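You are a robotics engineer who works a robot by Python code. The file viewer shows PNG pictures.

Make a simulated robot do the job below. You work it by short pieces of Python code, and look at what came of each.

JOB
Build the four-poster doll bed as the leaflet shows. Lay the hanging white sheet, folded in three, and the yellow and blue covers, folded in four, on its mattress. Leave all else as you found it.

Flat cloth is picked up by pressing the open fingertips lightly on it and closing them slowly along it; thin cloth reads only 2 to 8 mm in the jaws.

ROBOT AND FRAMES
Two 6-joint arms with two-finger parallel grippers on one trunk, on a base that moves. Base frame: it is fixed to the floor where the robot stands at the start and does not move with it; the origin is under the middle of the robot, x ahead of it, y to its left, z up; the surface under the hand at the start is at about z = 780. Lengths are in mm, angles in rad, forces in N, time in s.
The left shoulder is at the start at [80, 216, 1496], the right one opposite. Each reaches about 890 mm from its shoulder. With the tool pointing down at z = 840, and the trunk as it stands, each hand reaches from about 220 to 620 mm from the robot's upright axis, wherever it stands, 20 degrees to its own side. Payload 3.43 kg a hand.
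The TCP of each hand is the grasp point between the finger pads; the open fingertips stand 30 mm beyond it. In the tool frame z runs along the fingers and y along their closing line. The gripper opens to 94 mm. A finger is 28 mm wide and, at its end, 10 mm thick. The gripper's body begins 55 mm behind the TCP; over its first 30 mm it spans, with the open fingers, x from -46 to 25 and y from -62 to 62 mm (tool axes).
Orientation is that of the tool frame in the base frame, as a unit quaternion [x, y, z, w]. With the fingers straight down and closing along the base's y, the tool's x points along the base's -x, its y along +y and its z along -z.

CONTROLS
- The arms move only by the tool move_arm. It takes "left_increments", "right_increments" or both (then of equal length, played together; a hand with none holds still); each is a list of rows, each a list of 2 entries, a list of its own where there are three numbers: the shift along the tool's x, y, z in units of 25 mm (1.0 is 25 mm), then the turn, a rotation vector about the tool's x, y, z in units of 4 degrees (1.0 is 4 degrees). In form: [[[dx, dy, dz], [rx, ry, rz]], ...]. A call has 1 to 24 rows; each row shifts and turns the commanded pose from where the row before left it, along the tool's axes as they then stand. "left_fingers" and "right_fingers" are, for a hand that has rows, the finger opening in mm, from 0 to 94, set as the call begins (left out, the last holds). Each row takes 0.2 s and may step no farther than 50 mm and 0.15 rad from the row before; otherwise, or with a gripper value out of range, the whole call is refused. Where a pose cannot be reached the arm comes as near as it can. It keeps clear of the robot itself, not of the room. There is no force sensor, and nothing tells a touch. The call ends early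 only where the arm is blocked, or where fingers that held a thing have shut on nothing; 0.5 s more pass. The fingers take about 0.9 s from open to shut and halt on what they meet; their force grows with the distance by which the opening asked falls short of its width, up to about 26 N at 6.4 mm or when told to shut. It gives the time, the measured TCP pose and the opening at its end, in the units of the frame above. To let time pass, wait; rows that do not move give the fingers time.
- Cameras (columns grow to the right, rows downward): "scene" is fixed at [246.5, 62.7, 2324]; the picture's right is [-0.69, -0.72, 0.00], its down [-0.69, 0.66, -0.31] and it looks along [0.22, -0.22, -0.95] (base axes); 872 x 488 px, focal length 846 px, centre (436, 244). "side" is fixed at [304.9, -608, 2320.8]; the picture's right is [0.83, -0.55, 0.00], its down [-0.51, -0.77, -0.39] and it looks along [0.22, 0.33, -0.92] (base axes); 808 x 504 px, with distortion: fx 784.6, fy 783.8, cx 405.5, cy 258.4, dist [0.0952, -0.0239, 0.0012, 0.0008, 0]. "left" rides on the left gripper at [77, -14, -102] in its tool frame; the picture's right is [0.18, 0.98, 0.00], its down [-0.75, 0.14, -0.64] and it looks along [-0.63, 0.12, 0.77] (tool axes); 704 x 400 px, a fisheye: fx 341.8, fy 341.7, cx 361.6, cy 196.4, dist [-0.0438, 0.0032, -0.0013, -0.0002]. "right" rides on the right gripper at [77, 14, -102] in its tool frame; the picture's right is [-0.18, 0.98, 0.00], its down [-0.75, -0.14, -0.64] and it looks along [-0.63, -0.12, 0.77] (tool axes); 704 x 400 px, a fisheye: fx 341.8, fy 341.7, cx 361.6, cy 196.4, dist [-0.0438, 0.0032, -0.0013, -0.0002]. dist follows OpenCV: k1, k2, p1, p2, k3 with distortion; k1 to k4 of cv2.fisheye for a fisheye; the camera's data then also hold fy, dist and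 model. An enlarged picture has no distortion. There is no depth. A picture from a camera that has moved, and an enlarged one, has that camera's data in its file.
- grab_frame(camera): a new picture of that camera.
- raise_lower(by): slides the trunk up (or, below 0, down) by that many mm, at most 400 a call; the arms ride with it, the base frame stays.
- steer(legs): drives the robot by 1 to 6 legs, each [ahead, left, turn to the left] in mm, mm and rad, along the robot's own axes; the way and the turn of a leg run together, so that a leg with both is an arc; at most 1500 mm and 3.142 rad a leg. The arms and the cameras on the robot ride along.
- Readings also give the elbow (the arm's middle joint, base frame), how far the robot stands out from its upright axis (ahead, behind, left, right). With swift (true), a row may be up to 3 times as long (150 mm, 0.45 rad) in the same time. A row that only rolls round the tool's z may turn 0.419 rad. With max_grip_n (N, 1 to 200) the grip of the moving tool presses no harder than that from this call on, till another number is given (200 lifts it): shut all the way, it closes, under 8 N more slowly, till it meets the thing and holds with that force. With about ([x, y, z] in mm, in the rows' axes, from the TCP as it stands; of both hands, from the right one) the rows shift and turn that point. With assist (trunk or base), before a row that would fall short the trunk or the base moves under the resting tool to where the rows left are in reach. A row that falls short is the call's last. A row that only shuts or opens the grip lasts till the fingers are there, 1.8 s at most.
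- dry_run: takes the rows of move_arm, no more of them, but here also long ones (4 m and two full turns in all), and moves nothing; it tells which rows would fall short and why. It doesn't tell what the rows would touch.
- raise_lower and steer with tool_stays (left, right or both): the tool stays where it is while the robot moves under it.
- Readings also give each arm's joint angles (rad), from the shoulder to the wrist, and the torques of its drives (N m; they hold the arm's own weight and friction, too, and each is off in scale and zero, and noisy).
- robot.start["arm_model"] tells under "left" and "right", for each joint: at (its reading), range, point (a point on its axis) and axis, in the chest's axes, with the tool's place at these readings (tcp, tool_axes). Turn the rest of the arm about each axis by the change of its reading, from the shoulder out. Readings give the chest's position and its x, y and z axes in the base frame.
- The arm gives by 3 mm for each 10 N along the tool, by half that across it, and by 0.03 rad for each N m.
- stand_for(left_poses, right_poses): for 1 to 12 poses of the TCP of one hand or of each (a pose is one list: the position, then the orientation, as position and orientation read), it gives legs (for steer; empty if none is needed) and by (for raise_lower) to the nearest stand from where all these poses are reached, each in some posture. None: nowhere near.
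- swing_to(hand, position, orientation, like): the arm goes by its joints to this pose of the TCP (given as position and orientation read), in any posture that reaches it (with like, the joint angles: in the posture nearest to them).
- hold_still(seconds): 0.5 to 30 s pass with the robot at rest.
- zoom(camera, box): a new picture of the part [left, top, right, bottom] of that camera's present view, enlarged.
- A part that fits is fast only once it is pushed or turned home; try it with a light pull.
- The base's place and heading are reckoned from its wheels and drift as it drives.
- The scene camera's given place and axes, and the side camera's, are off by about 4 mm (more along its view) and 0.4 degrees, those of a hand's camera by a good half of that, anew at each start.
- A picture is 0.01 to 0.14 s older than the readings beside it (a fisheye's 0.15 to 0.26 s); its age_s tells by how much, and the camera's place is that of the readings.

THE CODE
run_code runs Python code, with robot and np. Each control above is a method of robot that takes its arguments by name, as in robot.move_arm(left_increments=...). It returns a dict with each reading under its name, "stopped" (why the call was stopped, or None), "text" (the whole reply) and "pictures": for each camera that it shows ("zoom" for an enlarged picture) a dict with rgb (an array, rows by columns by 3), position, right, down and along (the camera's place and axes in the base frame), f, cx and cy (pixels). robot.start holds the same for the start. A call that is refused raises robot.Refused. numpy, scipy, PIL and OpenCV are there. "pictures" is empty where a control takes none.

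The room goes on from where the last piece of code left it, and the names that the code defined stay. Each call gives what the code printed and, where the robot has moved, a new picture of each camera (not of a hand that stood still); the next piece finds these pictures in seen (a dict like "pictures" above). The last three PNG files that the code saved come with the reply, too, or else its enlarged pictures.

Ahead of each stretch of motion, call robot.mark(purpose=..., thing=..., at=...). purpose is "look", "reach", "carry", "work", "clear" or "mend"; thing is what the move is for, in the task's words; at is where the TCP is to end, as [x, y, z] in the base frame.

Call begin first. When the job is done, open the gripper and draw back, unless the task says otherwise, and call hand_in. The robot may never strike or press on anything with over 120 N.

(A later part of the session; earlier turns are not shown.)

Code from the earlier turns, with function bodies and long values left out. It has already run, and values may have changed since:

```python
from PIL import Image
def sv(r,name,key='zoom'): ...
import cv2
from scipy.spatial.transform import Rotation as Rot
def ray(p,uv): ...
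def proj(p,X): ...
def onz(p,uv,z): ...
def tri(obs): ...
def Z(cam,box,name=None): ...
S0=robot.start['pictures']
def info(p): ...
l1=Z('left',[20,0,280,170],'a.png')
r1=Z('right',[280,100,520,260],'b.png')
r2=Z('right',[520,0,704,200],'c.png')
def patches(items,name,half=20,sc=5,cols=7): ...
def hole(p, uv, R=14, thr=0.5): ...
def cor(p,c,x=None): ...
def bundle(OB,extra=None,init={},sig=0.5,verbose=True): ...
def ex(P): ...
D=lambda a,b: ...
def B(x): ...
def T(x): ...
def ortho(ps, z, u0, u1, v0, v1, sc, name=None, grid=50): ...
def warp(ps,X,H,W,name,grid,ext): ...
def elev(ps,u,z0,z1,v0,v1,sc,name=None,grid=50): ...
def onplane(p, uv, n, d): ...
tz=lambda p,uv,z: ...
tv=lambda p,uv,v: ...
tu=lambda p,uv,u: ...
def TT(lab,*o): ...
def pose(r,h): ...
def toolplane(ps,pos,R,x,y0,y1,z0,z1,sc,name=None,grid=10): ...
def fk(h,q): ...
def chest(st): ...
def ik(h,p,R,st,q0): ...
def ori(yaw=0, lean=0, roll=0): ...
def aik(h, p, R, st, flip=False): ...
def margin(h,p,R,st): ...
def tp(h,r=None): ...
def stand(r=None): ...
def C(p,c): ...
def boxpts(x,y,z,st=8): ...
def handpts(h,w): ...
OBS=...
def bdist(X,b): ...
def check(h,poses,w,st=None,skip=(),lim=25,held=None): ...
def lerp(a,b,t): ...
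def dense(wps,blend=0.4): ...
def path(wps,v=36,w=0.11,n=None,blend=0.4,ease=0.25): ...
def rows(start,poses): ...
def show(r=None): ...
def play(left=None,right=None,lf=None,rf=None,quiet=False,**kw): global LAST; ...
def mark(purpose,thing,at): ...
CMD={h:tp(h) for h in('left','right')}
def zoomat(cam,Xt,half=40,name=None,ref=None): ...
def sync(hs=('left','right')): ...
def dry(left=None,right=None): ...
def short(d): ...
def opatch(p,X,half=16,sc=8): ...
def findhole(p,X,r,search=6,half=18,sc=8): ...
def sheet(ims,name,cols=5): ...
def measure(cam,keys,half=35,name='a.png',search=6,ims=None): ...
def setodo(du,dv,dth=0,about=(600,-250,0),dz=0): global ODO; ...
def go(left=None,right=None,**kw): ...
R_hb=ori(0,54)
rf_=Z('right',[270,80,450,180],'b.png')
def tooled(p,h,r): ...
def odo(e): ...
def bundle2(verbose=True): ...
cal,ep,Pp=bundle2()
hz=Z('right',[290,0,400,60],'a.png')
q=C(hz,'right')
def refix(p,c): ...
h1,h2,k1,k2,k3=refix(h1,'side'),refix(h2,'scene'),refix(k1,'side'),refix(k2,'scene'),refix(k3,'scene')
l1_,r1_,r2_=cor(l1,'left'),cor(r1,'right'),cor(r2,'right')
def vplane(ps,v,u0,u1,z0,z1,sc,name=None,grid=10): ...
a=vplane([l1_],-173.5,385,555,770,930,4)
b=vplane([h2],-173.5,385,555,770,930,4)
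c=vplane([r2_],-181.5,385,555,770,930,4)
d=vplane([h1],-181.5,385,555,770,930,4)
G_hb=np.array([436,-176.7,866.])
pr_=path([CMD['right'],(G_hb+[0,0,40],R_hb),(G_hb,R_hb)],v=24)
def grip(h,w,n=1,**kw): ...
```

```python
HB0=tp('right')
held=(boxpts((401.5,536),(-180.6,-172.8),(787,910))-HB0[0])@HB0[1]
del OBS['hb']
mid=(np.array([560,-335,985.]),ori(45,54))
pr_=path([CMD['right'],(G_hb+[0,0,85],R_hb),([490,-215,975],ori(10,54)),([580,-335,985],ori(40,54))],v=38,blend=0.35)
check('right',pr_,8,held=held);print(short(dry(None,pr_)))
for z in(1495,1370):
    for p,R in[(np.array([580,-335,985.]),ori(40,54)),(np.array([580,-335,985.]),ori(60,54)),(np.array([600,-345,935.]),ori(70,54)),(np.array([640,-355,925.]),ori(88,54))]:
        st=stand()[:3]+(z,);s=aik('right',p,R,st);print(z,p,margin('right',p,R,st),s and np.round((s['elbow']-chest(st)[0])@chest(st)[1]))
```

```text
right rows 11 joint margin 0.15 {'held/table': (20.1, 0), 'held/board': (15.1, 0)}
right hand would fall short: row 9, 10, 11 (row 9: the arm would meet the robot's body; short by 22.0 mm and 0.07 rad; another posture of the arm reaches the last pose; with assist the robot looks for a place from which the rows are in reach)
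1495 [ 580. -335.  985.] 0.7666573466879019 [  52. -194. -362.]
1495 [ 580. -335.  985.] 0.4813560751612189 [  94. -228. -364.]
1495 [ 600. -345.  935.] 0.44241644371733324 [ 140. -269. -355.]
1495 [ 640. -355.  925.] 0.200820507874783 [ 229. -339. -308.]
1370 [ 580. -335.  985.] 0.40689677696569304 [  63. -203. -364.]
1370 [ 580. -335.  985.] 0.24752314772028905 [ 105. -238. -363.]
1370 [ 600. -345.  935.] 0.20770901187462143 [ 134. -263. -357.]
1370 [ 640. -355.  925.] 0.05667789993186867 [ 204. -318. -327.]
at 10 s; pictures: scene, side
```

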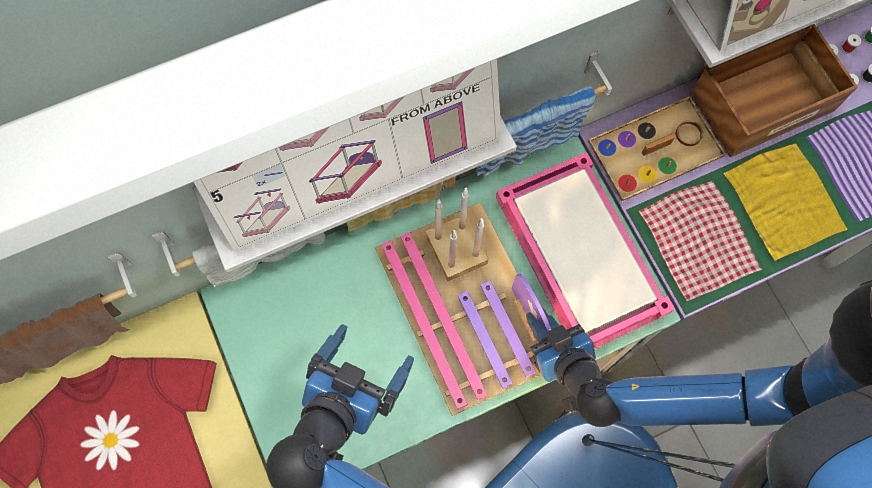

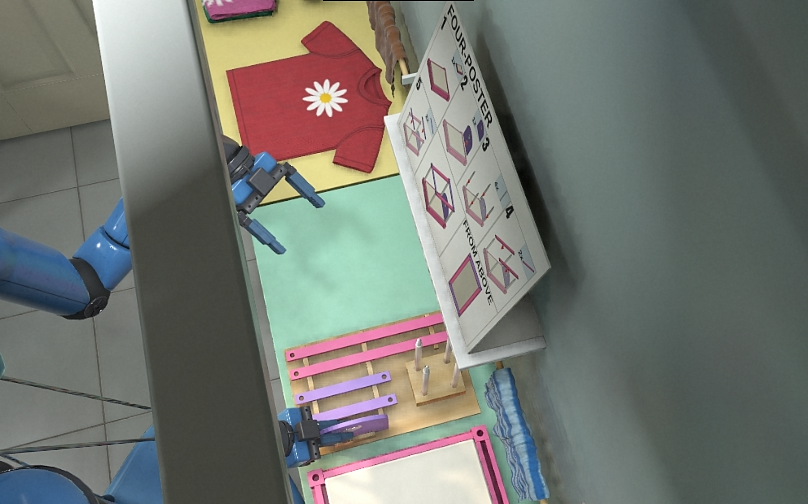

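```python
end=(np.array([605,-348,1055.]),ori(70,54))
pr_=path([CMD['right'],(G_hb+[0,0,95],R_hb),([545,-262,1020],ori(12,54)),([600,-320,1050],ori(40,54)),end],v=40,w=0.125,blend=0.35)
check('right',pr_,8,held=held);print(short(dry(None,pr_)))
print([np.round((aik('right',p,R,stand())['elbow']-chest(stand())[0])@chest(stand())[1])[:2] for p,R in pr_])
```

```text
right rows 18 joint margin 0.22 {'held/table': (18.3, 0), 'held/board': (13.3, 0)}
every row is in reach
[array([  16., -278.]), array([  11., -284.]), array([   5., -290.]), array([  -5., -295.]), array([ -28., -287.]), array([ -45., -262.]), array([ -47., -233.]), array([ -34., -206.]), array([ -13., -190.]), array([  12., -186.]), array([  40., -193.]), array([  65., -206.]), array([  84., -219.]), array([ 100., -232.]), array([ 114., -245.]), array([ 125., -255.]), array([ 132., -262.]), array([ 137., -267.])]
at 10 s; pictures: scene, side
```

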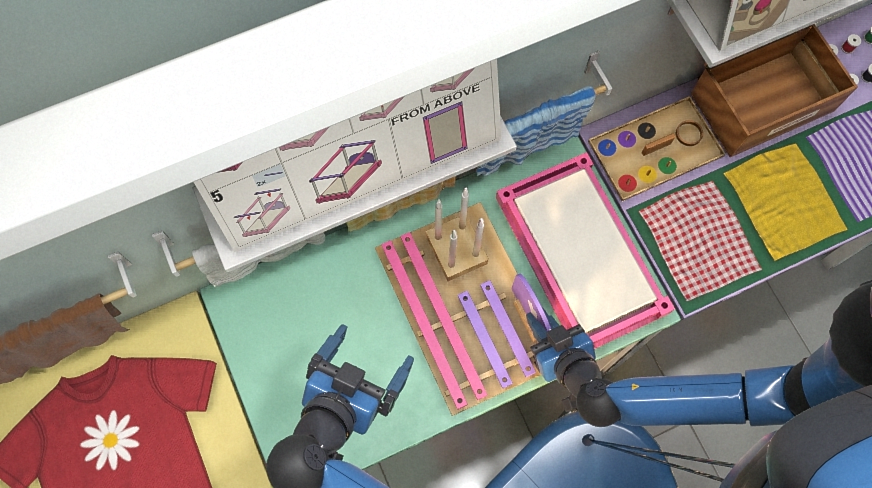

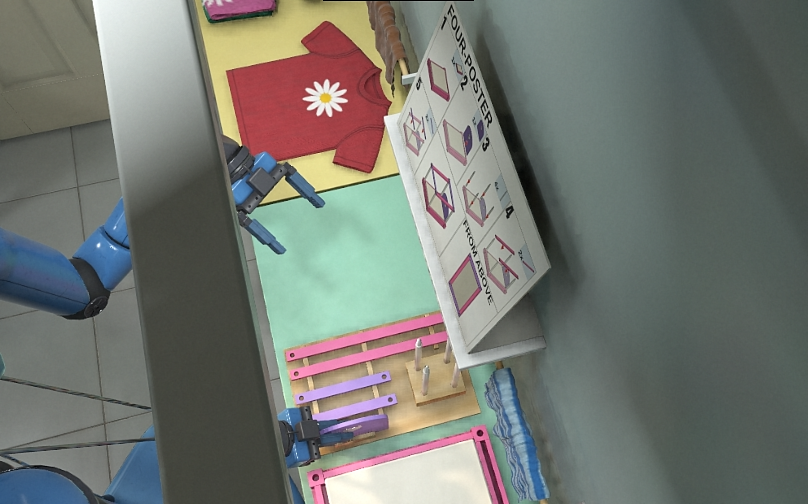

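```python
mark('carry','headboard',end[0])
go(None,[CMD['right']]+pr_)
```

```text
left [ 450.32  129.44 1150.4 ] err [ 0.04 -0.41 -0.1 ] [0. 0. 0.] w 94.0 tq [-0.94, 9.1, -0.22, 7.91, 0.72, 0.6, 0.02]
right [ 603.89 -347.77 1055.5 ] err [-1.11  0.23  0.5 ] [-0.02 -0.22  0.  ] w 11.8 tq [0.81, 11.57, -0.69, 8.21, 1.6, -0.01, 0.17]
t 14.2 stopped None stand [  38.27 -175.13    0.33 1495.5 ]
at 14 s; pictures: scene, right, side
```

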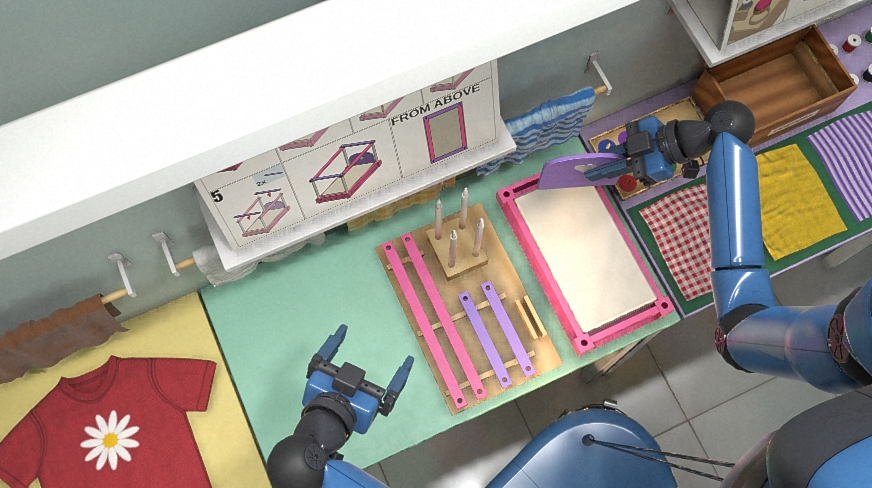

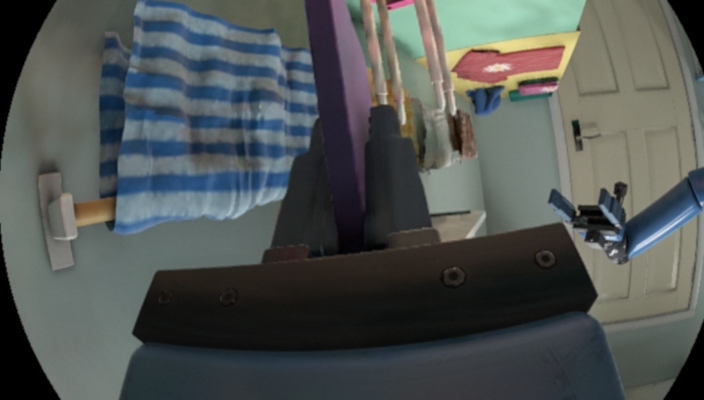

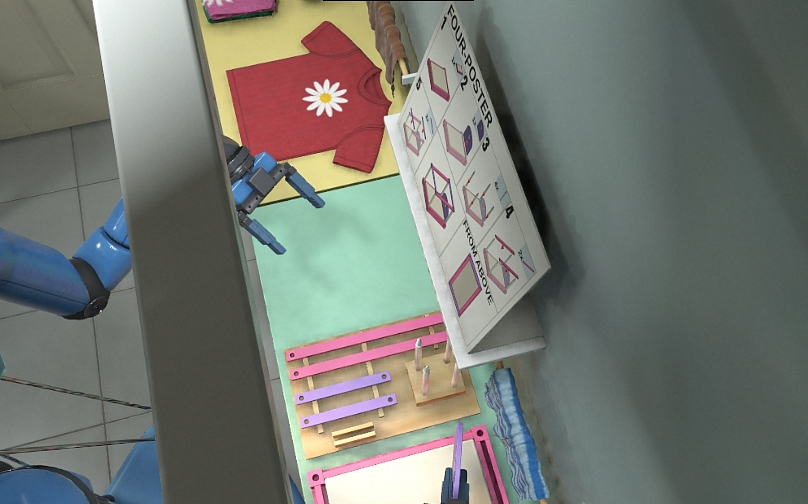

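```python
hov=np.array([699.2,-355.0,913.]);R_sl=ori(90,54)
mark('carry','headboard',hov)
LAST=robot.raise_lower(by=-122);print(LAST['stopped'],LAST['chest position']);sync()
pr_=path([CMD['right'],([690,-355,925],R_sl),(hov,R_sl)],v=24,w=0.09)
check('right',pr_,12,held=held)
go(None,pr_)
```

```text
None [-20.6, -175.4, 1373.4]
right rows 6 joint margin 0.13 {'held/bed': (3.1, 5), 'body/brR': (10.1, 4), 'body/rod': (14.2, 4), 'wrist/brR': (17.8, 4)}
left [ 450.23  129.41 1028.8 ] err [-0.22  0.03 -0.4 ] [-0.04  0.06  0.14] w 94.0 tq [-1.13, 9.05, -0.18, 7.77, 0.74, 0.66, -0.02]
right [ 698.37 -354.5   912.6 ] err [-0.83  0.5  -0.4 ] [-0.36 -0.17  0.08] w 11.8 tq [0.64, 20.16, -0.58, 8.37, 1.51, -0.45, 0.24]
t 18.0 stopped None stand [  37.79 -174.98    0.33 1373.4 ]
at 18 s; pictures: scene, right, left, side
```

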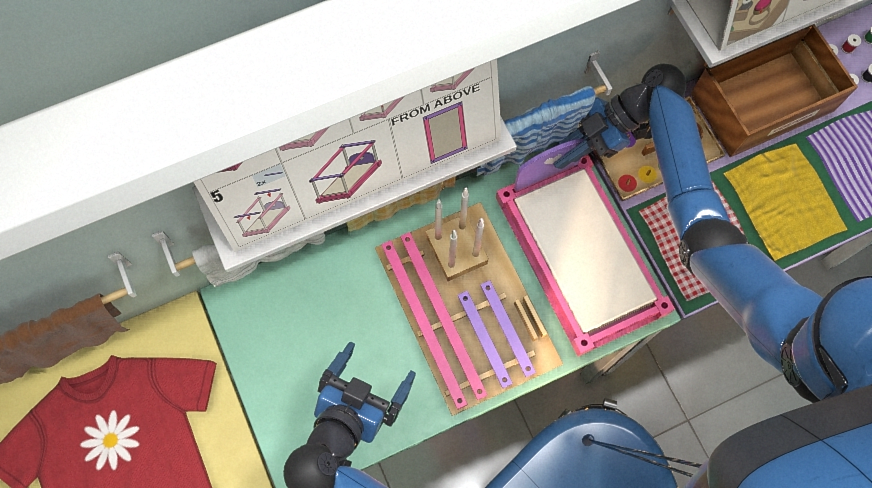

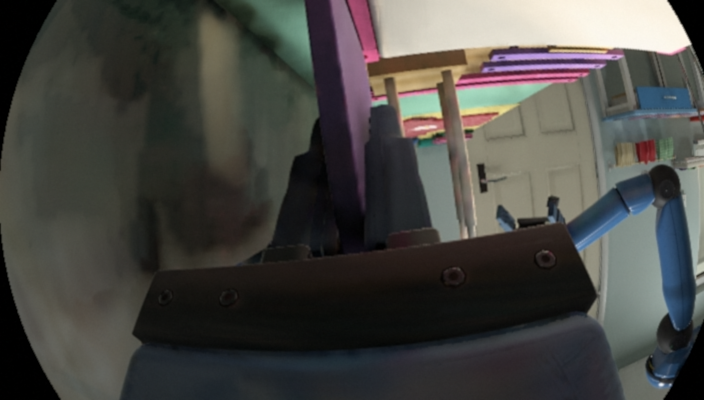

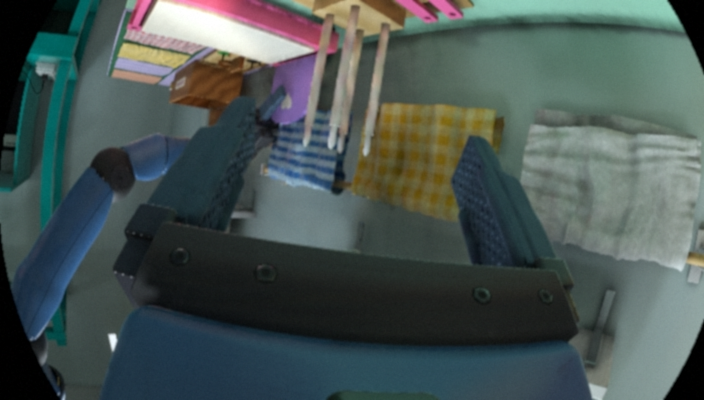

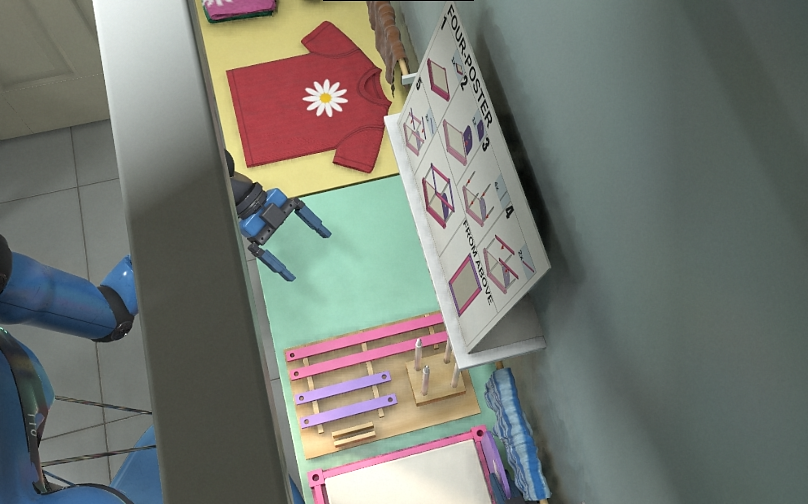

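```python
def overlay(p,segs,name=None,col=(0,255,0)):
    im=np.ascontiguousarray(p['rgb'].copy())
    for s in segs:
        c=col
        if isinstance(s,tuple): s,c=s
        uv=proj(p,B(np.array(s,float)))
        cv2.polylines(im,[np.int32(np.round(uv*16))],False,c,1,cv2.LINE_AA,4)
    if name: Image.fromarray(im).save(name)
    return im
def circ(X,r):
    a=np.linspace(0,2*np.pi,40);return np.array(X)+np.c_[r*np.cos(a),r*np.sin(a),0*a]
def hbm():
    p,R=tp('right');f=lambda X:((np.array(X,float)-HB0[0])@HB0[1])@R.T+p
    return [f([[401.5,v,880],[401.5,v,790],[404,v,787],[533.5,v,787],[536,v,790],[536,v,880]]) for v in(-172.8,-180.6)]
slot=[[694.5,-253,824.3],[703.9,-253,824.3],[703.9,-391,824.3],[694.5,-391,824.3],[694.5,-253,824.3]]
za=C(Z('right',[200,0,480,20]),'right');zb=C(Z('scene',[490,135,610,210]),'scene');zc=C(Z('side',[420,420,555,504]),'side')
for p,n in((za,'a.png'),(zb,'b.png'),(zc,'c.png')): overlay(p,hbm()+[(slot,(0,255,255))],n)
print(hbm()[0])
```

```text
[[ 693.89 -388.63  927.3 ]
 [ 694.19 -389.46  837.31]
 [ 694.21 -386.99  834.28]
 [ 694.71 -257.5   833.09]
 [ 694.71 -254.97  836.06]
 [ 694.41 -254.14  926.06]]
at 18 s; pictures: a.png, b.png, c.png
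```

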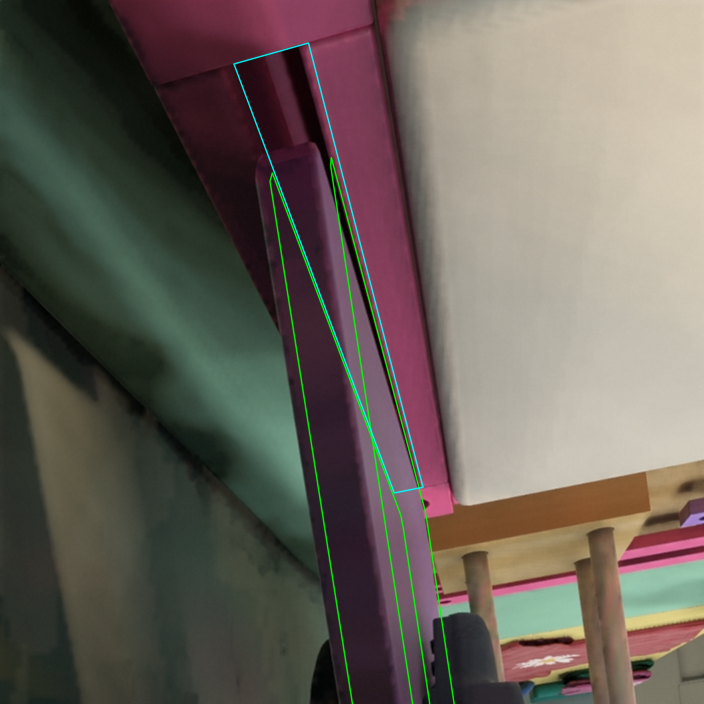

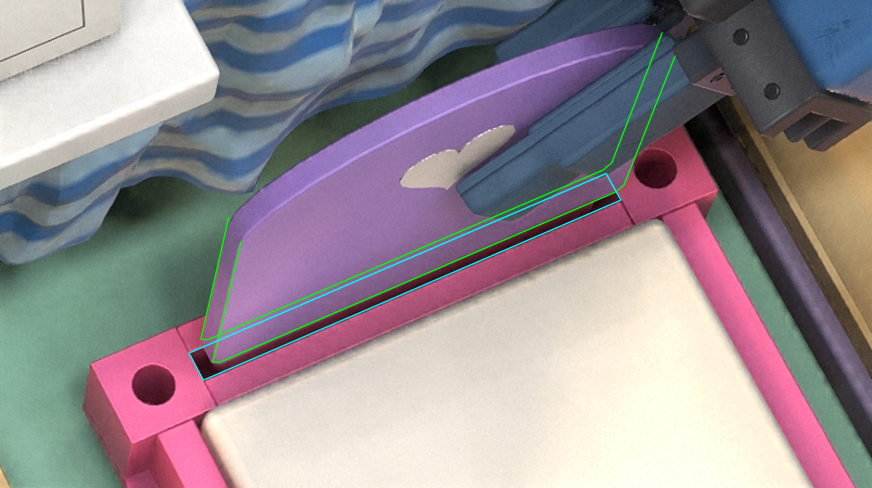

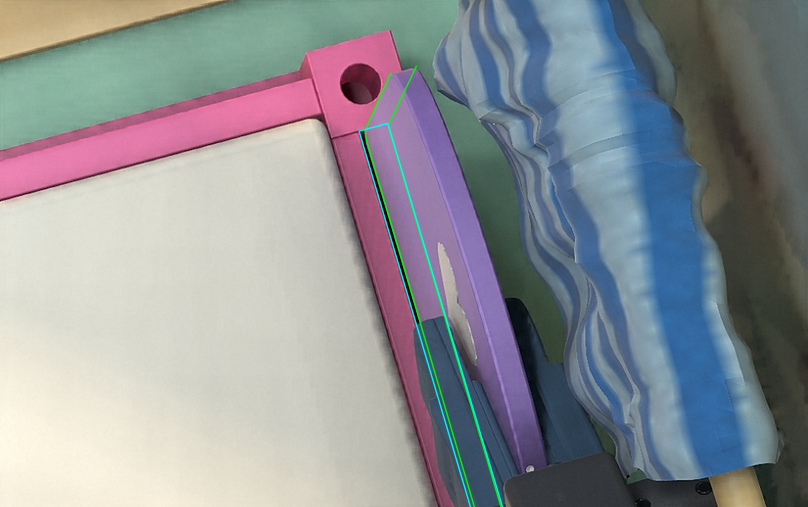

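```python
def crop(p,box,sc,name=None,gain=1,grid=20,gamma=1):
    x0,y0,x1,y1=box
    M=np.float32([[sc,0,-sc*x0],[0,sc,-sc*y0]])
    im=cv2.warpAffine(p['rgb'],M,(int((x1-x0)*sc),int((y1-y0)*sc)),flags=cv2.INTER_CUBIC)
    im=np.uint8(np.clip(255*(im/255.*gain)**gamma,0,255))
    for x in range(int(np.ceil(x0/grid)*grid),x1,grid):
        cv2.line(im,(int((x-x0)*sc),0),(int((x-x0)*sc),6),(255,255,0));cv2.putText(im,str(x),(int((x-x0)*sc)-10,18),0,0.35,(255,255,0))
    for y in range(int(np.ceil(y0/grid)*grid),y1,grid):
        cv2.line(im,(0,int((y-y0)*sc)),(6,int((y-y0)*sc)),(255,255,0));cv2.putText(im,str(y),(8,int((y-y0)*sc)+4),0,0.35,(255,255,0))
    if name: Image.fromarray(im).save(name)
    return im
def edgepts(p,a,b,n=12,half=4,pol=0,ch=None):
    # strongest edge across the line a-b, near it
    a=np.array(a,float);b=np.array(b,float);d=(b-a)/np.linalg.norm(b-a);nn=np.array([-d[1],d[0]])
    f=p['rgb'].astype(np.float32);out=[];s=np.arange(-half,half+.01,.25)
    for t in np.linspace(0.05,0.95,n):
        c=a+(b-a)*t;G=c+s[:,None,None]*nn+np.arange(-4,5)[None,:,None]*d
        pr=cv2.remap(f,G[...,0].astype(np.float32),G[...,1].astype(np.float32),cv2.INTER_CUBIC).mean(1)
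        g=np.gradient(cv2.GaussianBlur(pr,(1,0),0,sigmaY=2),axis=0)
        g=np.linalg.norm(g,axis=1) if pol==0 else np.maximum(pol*(g.sum(1) if ch is None else g@ch),0)
        i=g.argmax();out.append(c+s[i]*nn)
    return np.array(out)
crop(za,(200,20,460,520),2.6,'a.png',gain=1.7,gamma=0.7);crop(zb,(170,170,660,400),3,'b.png');crop(zc,(330,50,470,340),4,'c.png')
```

```text
at 18 s; pictures: a.png, b.png, c.png
```

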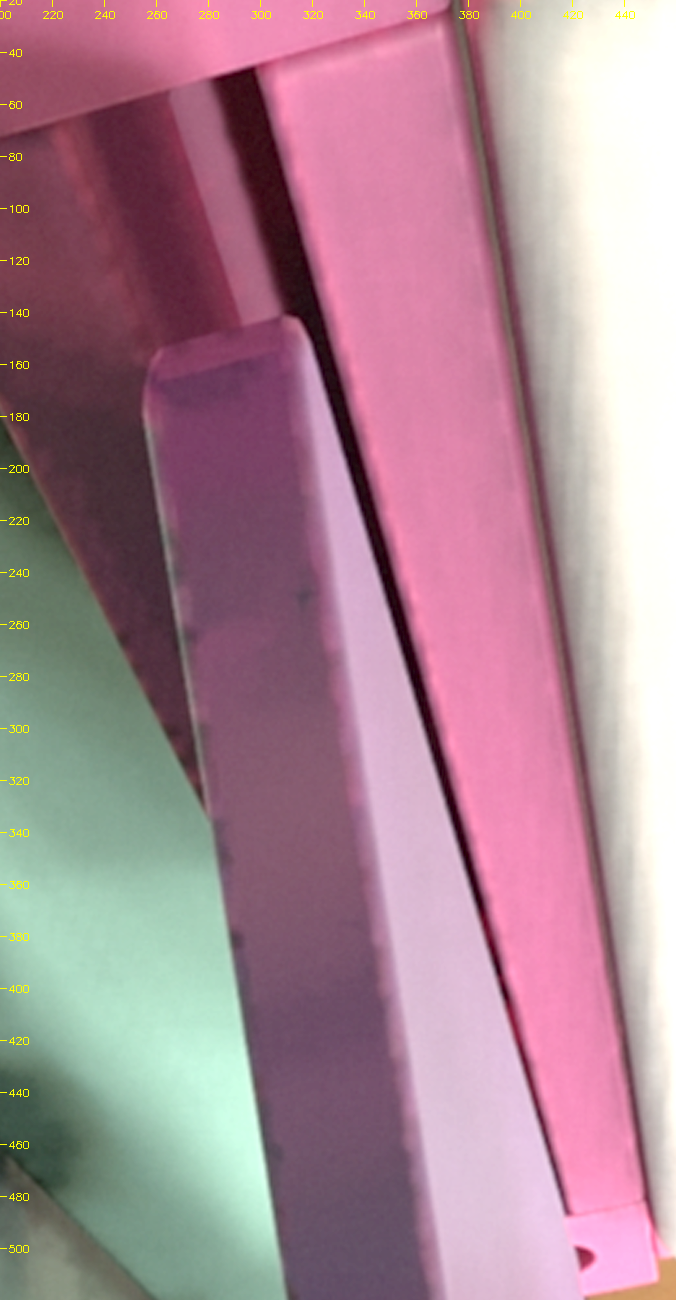

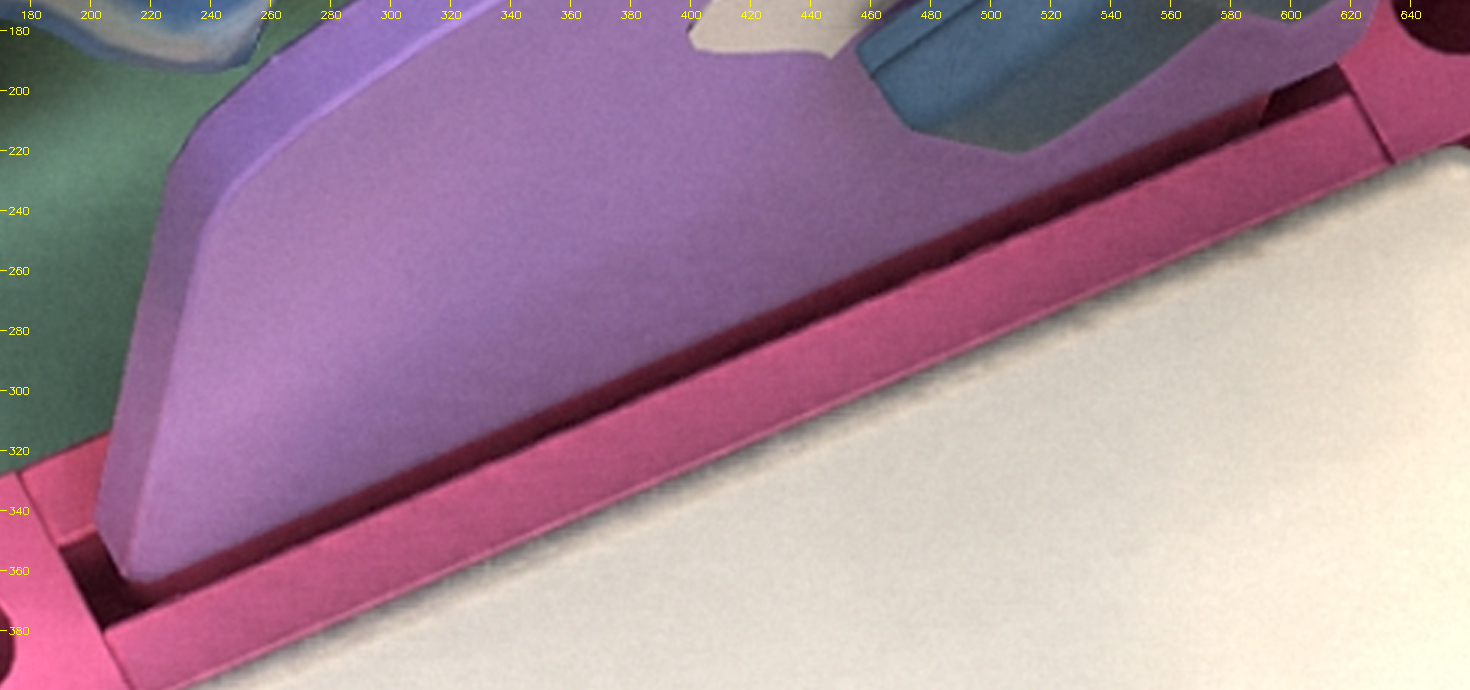

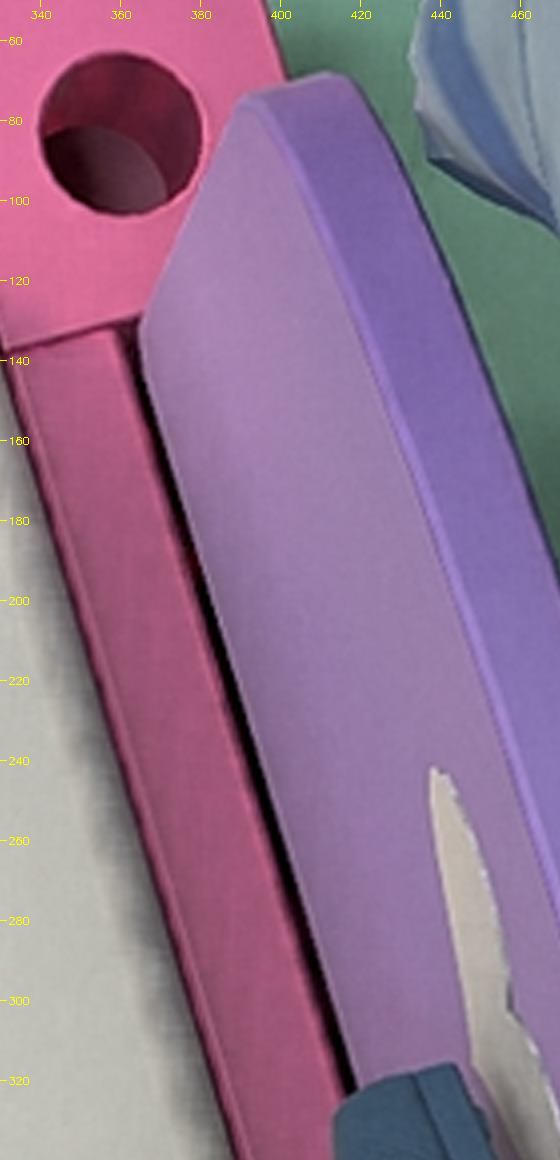

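```python
def lfit(X):
    c=np.polyfit(X[:,1],X[:,0],1);return np.polyval(c,[-255,-389]),np.std(X[:,0]-np.polyval(c,X[:,1])).round(2)
for n,p,s,hb_,pol in(('right',za,[(300,47),(400,420)],[(320,155),(398,420)],-1),('scene',zb,[(206,379),(618,201)],[(222,362),(608,193)],1),('side',zc,[(358,136),(412,319)],[(366,142),(418,318)],1)):
    e1=edgepts(p,*s,half=2.5,pol=pol);e2=edgepts(p,*hb_,half=2.5,pol=-pol)
    print(n,'slot',lfit(tz(p,e1,824.3)),[ (z,lfit(tz(p,e2,z))) for z in(831,834)])
print('right end, right cam',tv(za,[(257,180),(309,520),(317,175),(369,520),(262,154),(310,141)],-389.3))
print('left end scene',tu(zb,[(214,355),(237,252),(216,364),(612,191),(624,183)],695.2),'slot',tz(zb,[(204,380),(620,200)],824.3))
print('left end side',tu(zc,[(365,131),(388,77)],695.2),'slot',tz(zc,[(357,132)],824.3))
```

```text
right slot (array([695.55, 695.74]), np.float64(0.01)) [(831, (array([695.17, 695.9 ]), np.float64(0.01))), (834, (array([694.74, 695.47]), np.float64(0.01)))]
scene slot (array([694.02, 694.42]), np.float64(0.1)) [(831, (array([694.64, 695.53]), np.float64(0.03))), (834, (array([693.68, 694.57]), np.float64(0.03)))]
side slot (array([694.32, 693.92]), np.float64(0.1)) [(831, (array([694.57, 695.09]), np.float64(0.02))), (834, (array([694.15, 694.67]), np.float64(0.02)))]
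right end, right cam [[ 703.58 -389.3   836.69]
 [ 703.62 -389.3   878.78]
 [ 696.   -389.3   837.9 ]
 [ 695.94 -389.3   880.22]
 [ 702.45 -389.3   833.83]
 [ 696.24 -389.3   833.79]]
left end scene [[ 695.2  -255.43  839.42]
 [ 695.2  -254.48  916.18]
 [ 695.2  -256.99  830.85]
 [ 695.2  -386.99  832.92]
 [ 695.2  -390.51  835.41]] slot [[ 694.25 -253.29  824.3 ]
 [ 694.43 -390.84  824.3 ]]
left end side [[ 695.2  -254.92  833.05]
 [ 695.2  -253.27  912.94]] slot [[ 693.91 -253.29  824.3 ]]
at 18 s; pictures: none, as the robot has not moved
```

```python
def rz(d): return Rot.from_euler('z',d,degrees=True).as_matrix()
def rel(h,d,dR=np.eye(3),n=2):
    a=CMD[h];b=(a[0]+np.array(d,float),dR@a[1]);return [lerp(a,b,(i+1)/n) for i in range(n)]
def seq(h,steps):
    out=[];a=CMD[h]
    for s in steps:
        d,n=s[0],s[1];dR=s[2] if len(s)>2 else np.eye(3)
        b=(a[0]+np.array(d,float),dR@a[1]);out+=[lerp(a,b,(i+1)/n) for i in range(n)];a=b
    return out
m0=tp('right')
mark('carry','headboard',hov-[0,0,37])
go(None,seq('right',[([0.8,0.2,-5],1,rz(-0.2)),([0,0,-12],3)]));print(tp('right')[0]-m0[0])
za=C(Z('right',[200,0,480,20],'a.png'),'right');zb=C(Z('scene',[490,135,610,210],'b.png'),'scene')
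```

```text
left [ 449.5   129.69 1028.9 ] err [-0.95  0.31 -0.3 ] [0. 0. 0.] w 94.0 tq [-0.78, 8.79, -0.16, 7.83, 0.76, 0.65, -0.05]
right [ 699.19 -354.43  898.9 ] err [-0.81  0.37  2.9 ] [-0.01 -0.11  0.28] w 11.8 tq [1.49, 17.94, -0.8, 5.87, 0.08, 0.21, 0.14]
t 19.2 stopped None stand [  36.84 -174.67    0.33 1373.5 ]
[  0.82   0.07 -13.7 ]
at 19 s; pictures: scene, right, side, a.png, b.png
```

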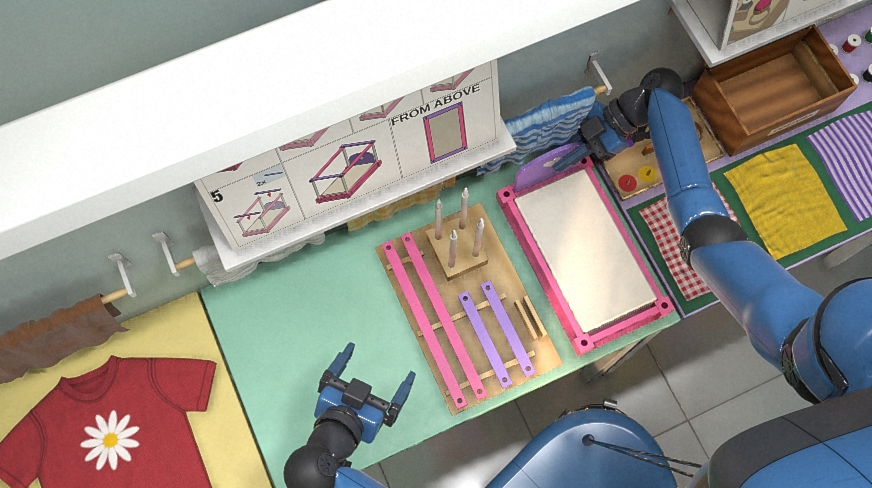

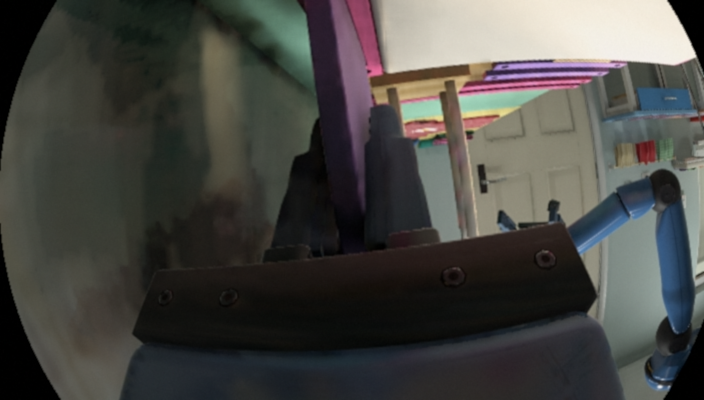

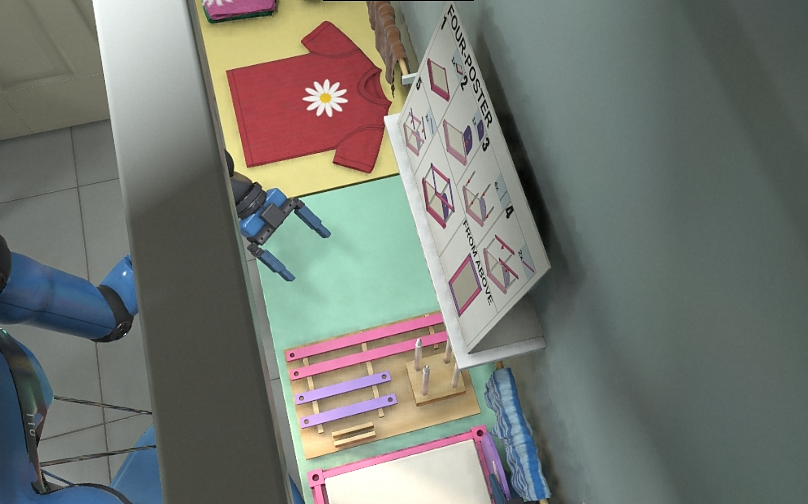

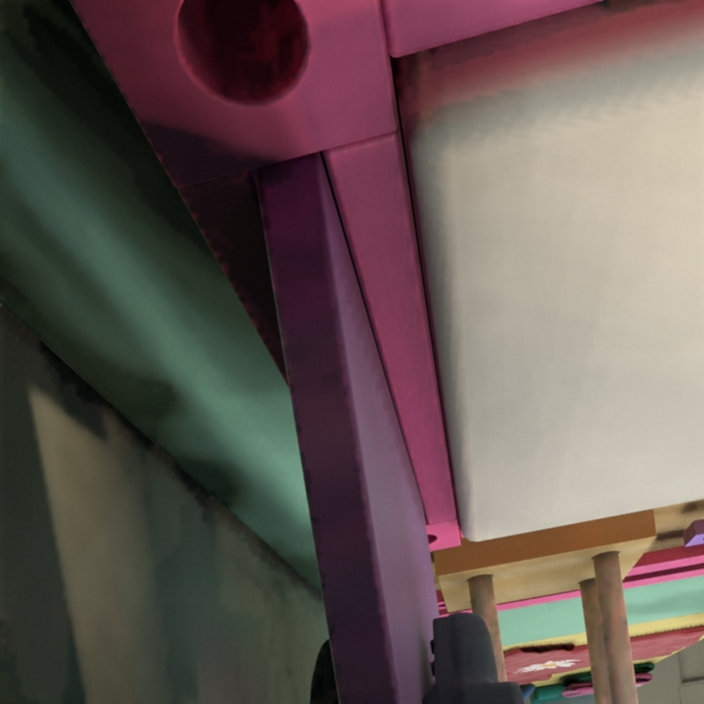

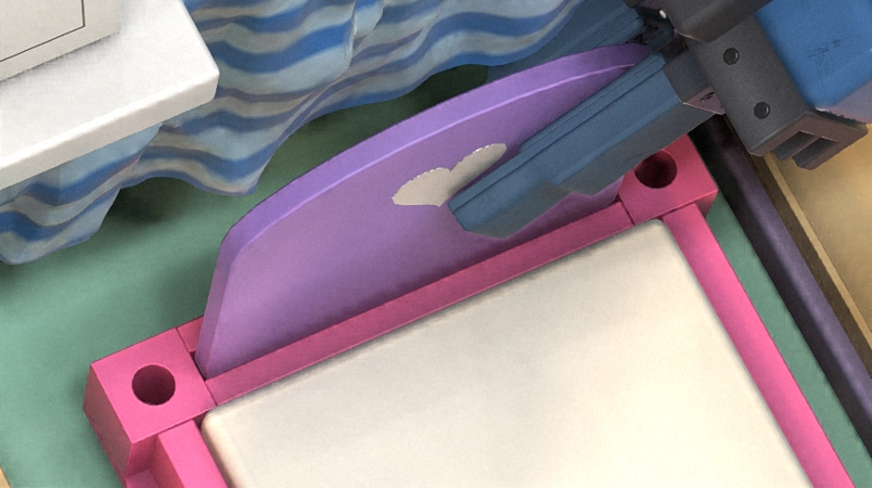

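```python
mark('work','headboard',hov-[0,0,37])
go(None,seq('right',[([0,0,-12],4)]));print(tp('right')[0]-m0[0])
zb=C(Z('scene',[490,135,610,210],'b.png'),'scene');overlay(zb,hbm(),'b.png');zl=C(Z('left',[250,30,350,130]),'left');overlay(zl,hbm(),'a.png');
```

```text
left [ 449.41  129.65 1028.9 ] err [-1.05  0.27 -0.3 ] [0. 0. 0.] w 94.0 tq [-0.88, 9.35, -0.33, 7.82, 0.75, 0.62, 0.03]
right [ 699.25 -354.62  887.  ] err [-0.75  0.18  3.  ] [ 0.15 -0.16  0.44] w 11.8 tq [0.83, 16.69, -0.66, 5.96, -0.4, 0.44, 0.19]
t 20.3 stopped None stand [  36.75 -174.71    0.33 1373.4 ]
[  0.89  -0.12 -25.6 ]
at 20 s; pictures: scene, right, side, b.png, a.png
```

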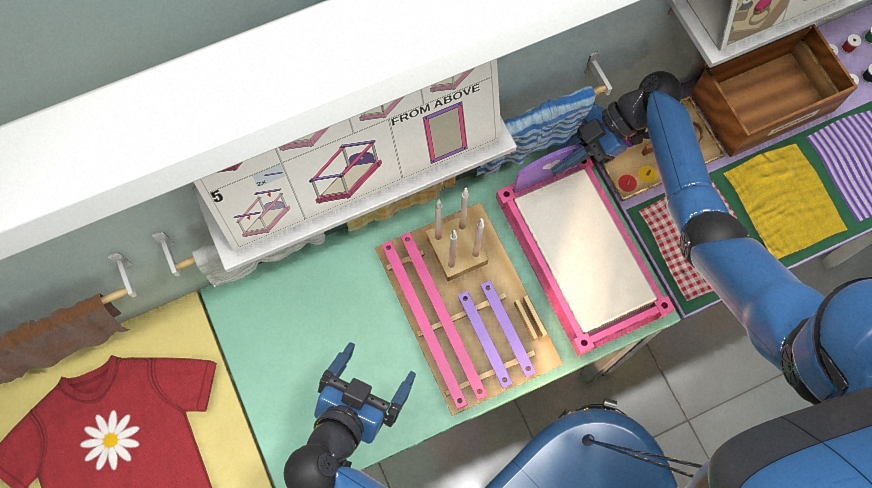

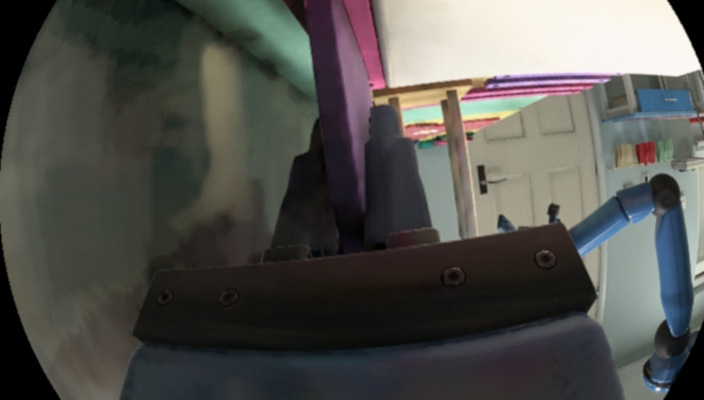

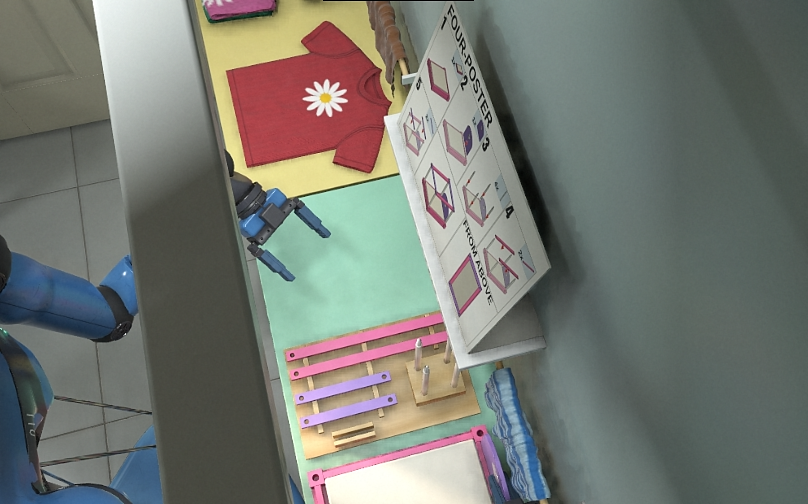

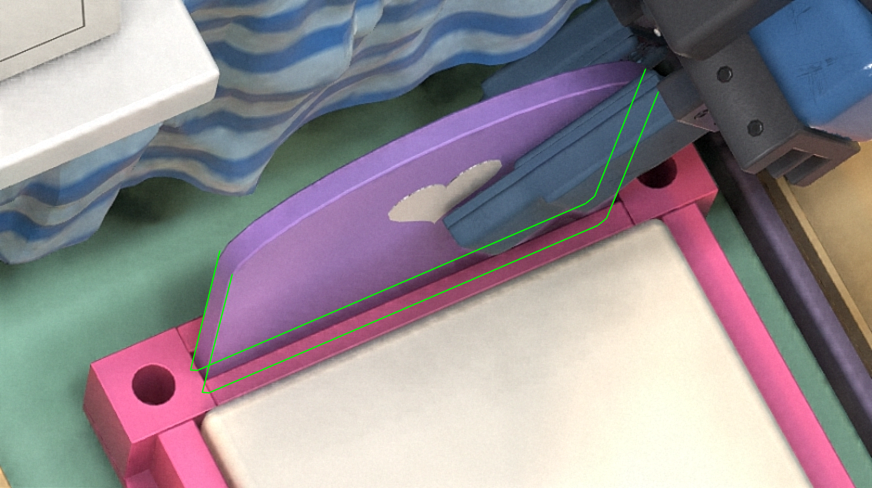

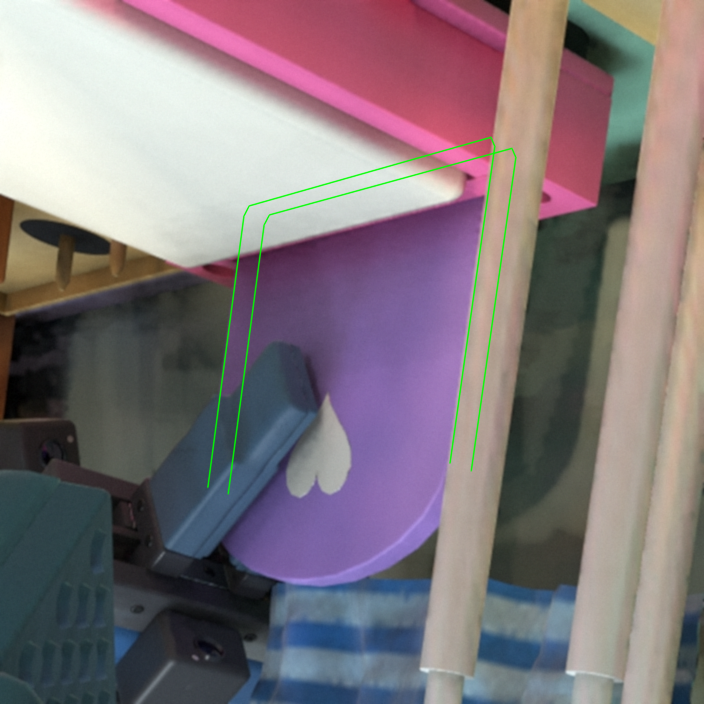

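```python
go(None,seq('right',[([0,0,-13],4)]));print(tp('right')[0]-m0[0])
zb=C(Z('scene',[490,135,610,210],'b.png'),'scene');overlay(zb,hbm(),'b.png');zl=C(Z('left',[250,30,350,130]),'left');overlay(zl,hbm(),'a.png');
```

```text
left [ 449.31  129.62 1029.1 ] err [-1.14  0.24 -0.1 ] [0. 0. 0.] w 94.0 tq [-0.92, 9.26, 0.09, 7.52, 0.69, 0.67, 0.0]
right [ 699.29 -355.03  875.1 ] err [-0.71 -0.23  4.1 ] [ 0.12 -0.2   0.31] w 11.8 tq [0.73, 15.34, -0.78, 5.53, -0.56, 0.72, 0.19]
t 21.4 stopped None stand [  36.65 -174.74    0.33 1373.4 ]
[  0.92  -0.53 -37.5 ]
at 22 s; pictures: scene, right, side, b.png, a.png
```

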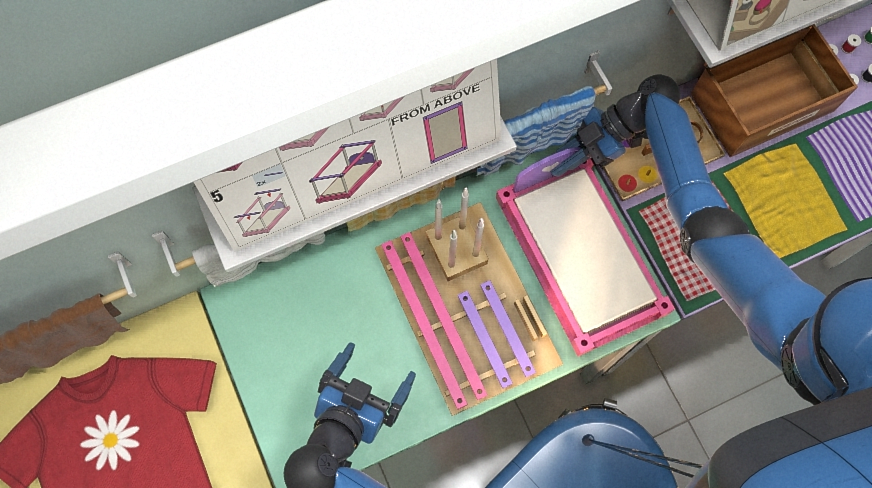

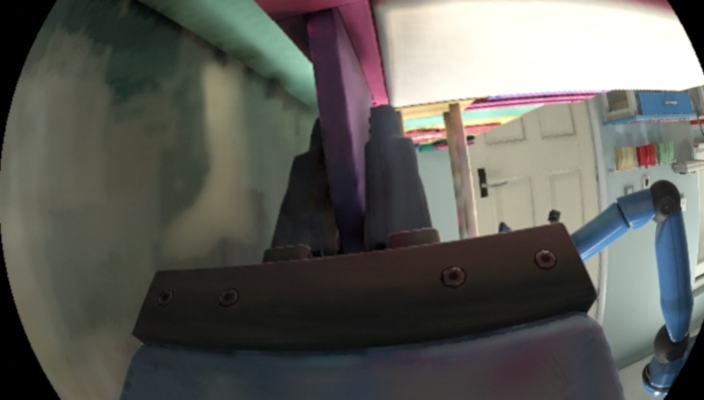

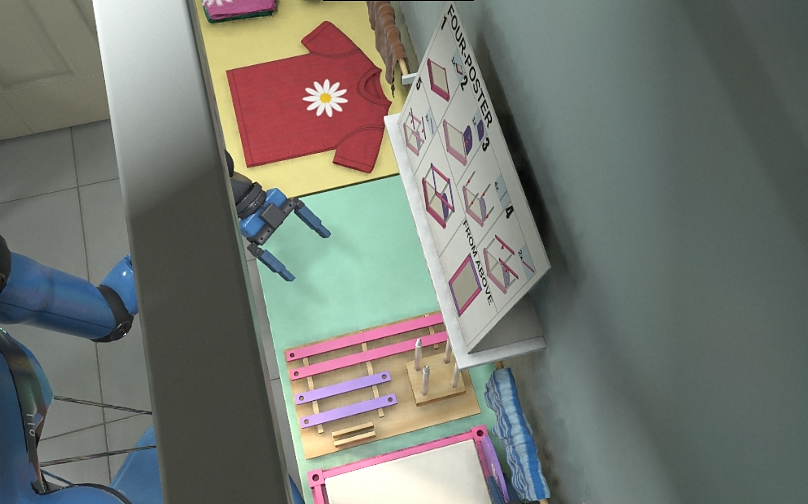

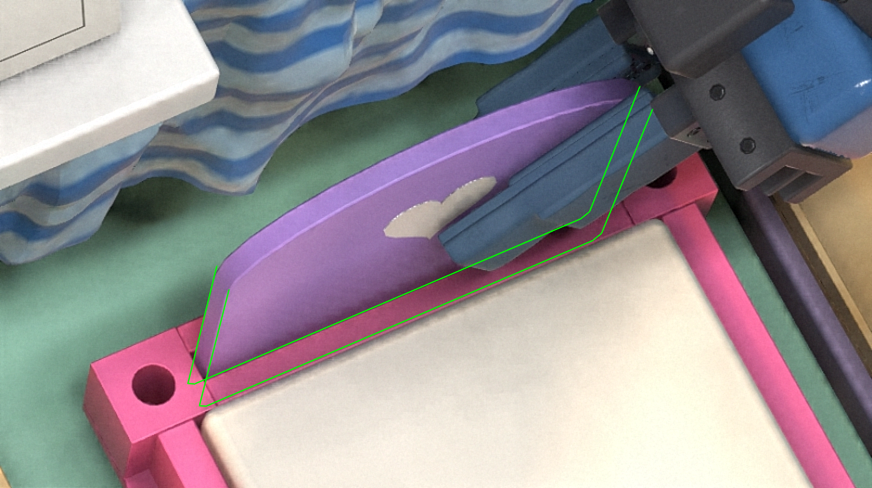

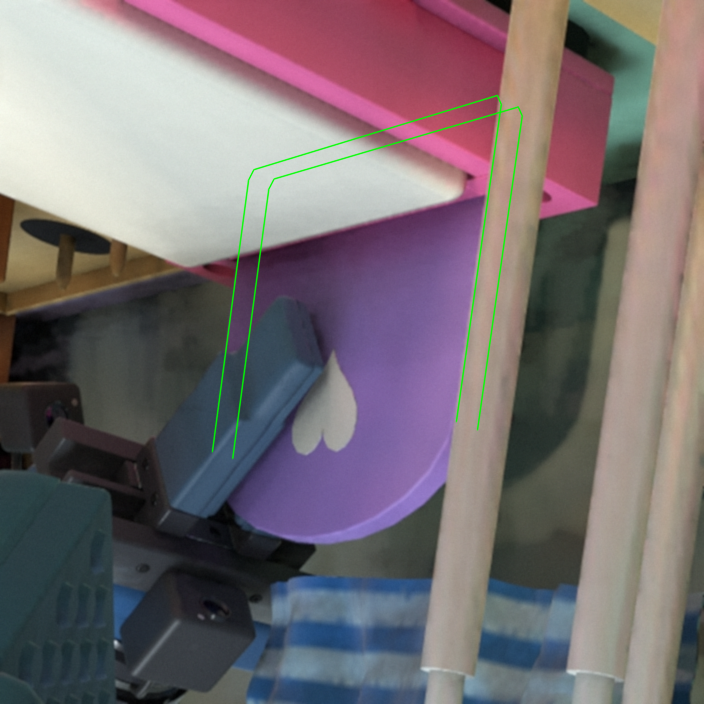

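```python
go(None,seq('right',[([0,0,-5],2)]));print(tp('right')[0]-m0[0])
zl2=C(Z('left',[250,30,350,130]),'left');overlay(zl2,hbm(),'a.png');
def uplane(ps,u,v0,v1,z0,z1,sc,name=None,grid=10): return elev(ps,u,z0,z1,v0,v1,sc,name,grid)
Image.fromarray(np.hstack([uplane([z_],695.3,-400,-245,815,935,4) for z_ in(zl,zl2)])).save('b.png')
```

```text
left [ 447.12  130.45 1028.9 ] err [-3.33  1.07 -0.3 ] [-0.08 -0.08  0.11] w 94.0 tq [-0.61, 8.96, -0.26, 7.92, 0.78, 0.65, 0.03]
right [ 699.45 -355.19  874.6 ] err [-0.55 -0.39  8.6 ] [-0.54 -0.24  0.35] w 11.8 tq [1.98, 10.75, -0.76, 2.71, -2.34, 1.84, 0.13]
t 22.9 stopped None stand [  34.27 -173.66    0.33 1373.5 ]
[  1.08  -0.68 -38.  ]
at 23 s; pictures: scene, side, a.png, b.png
```

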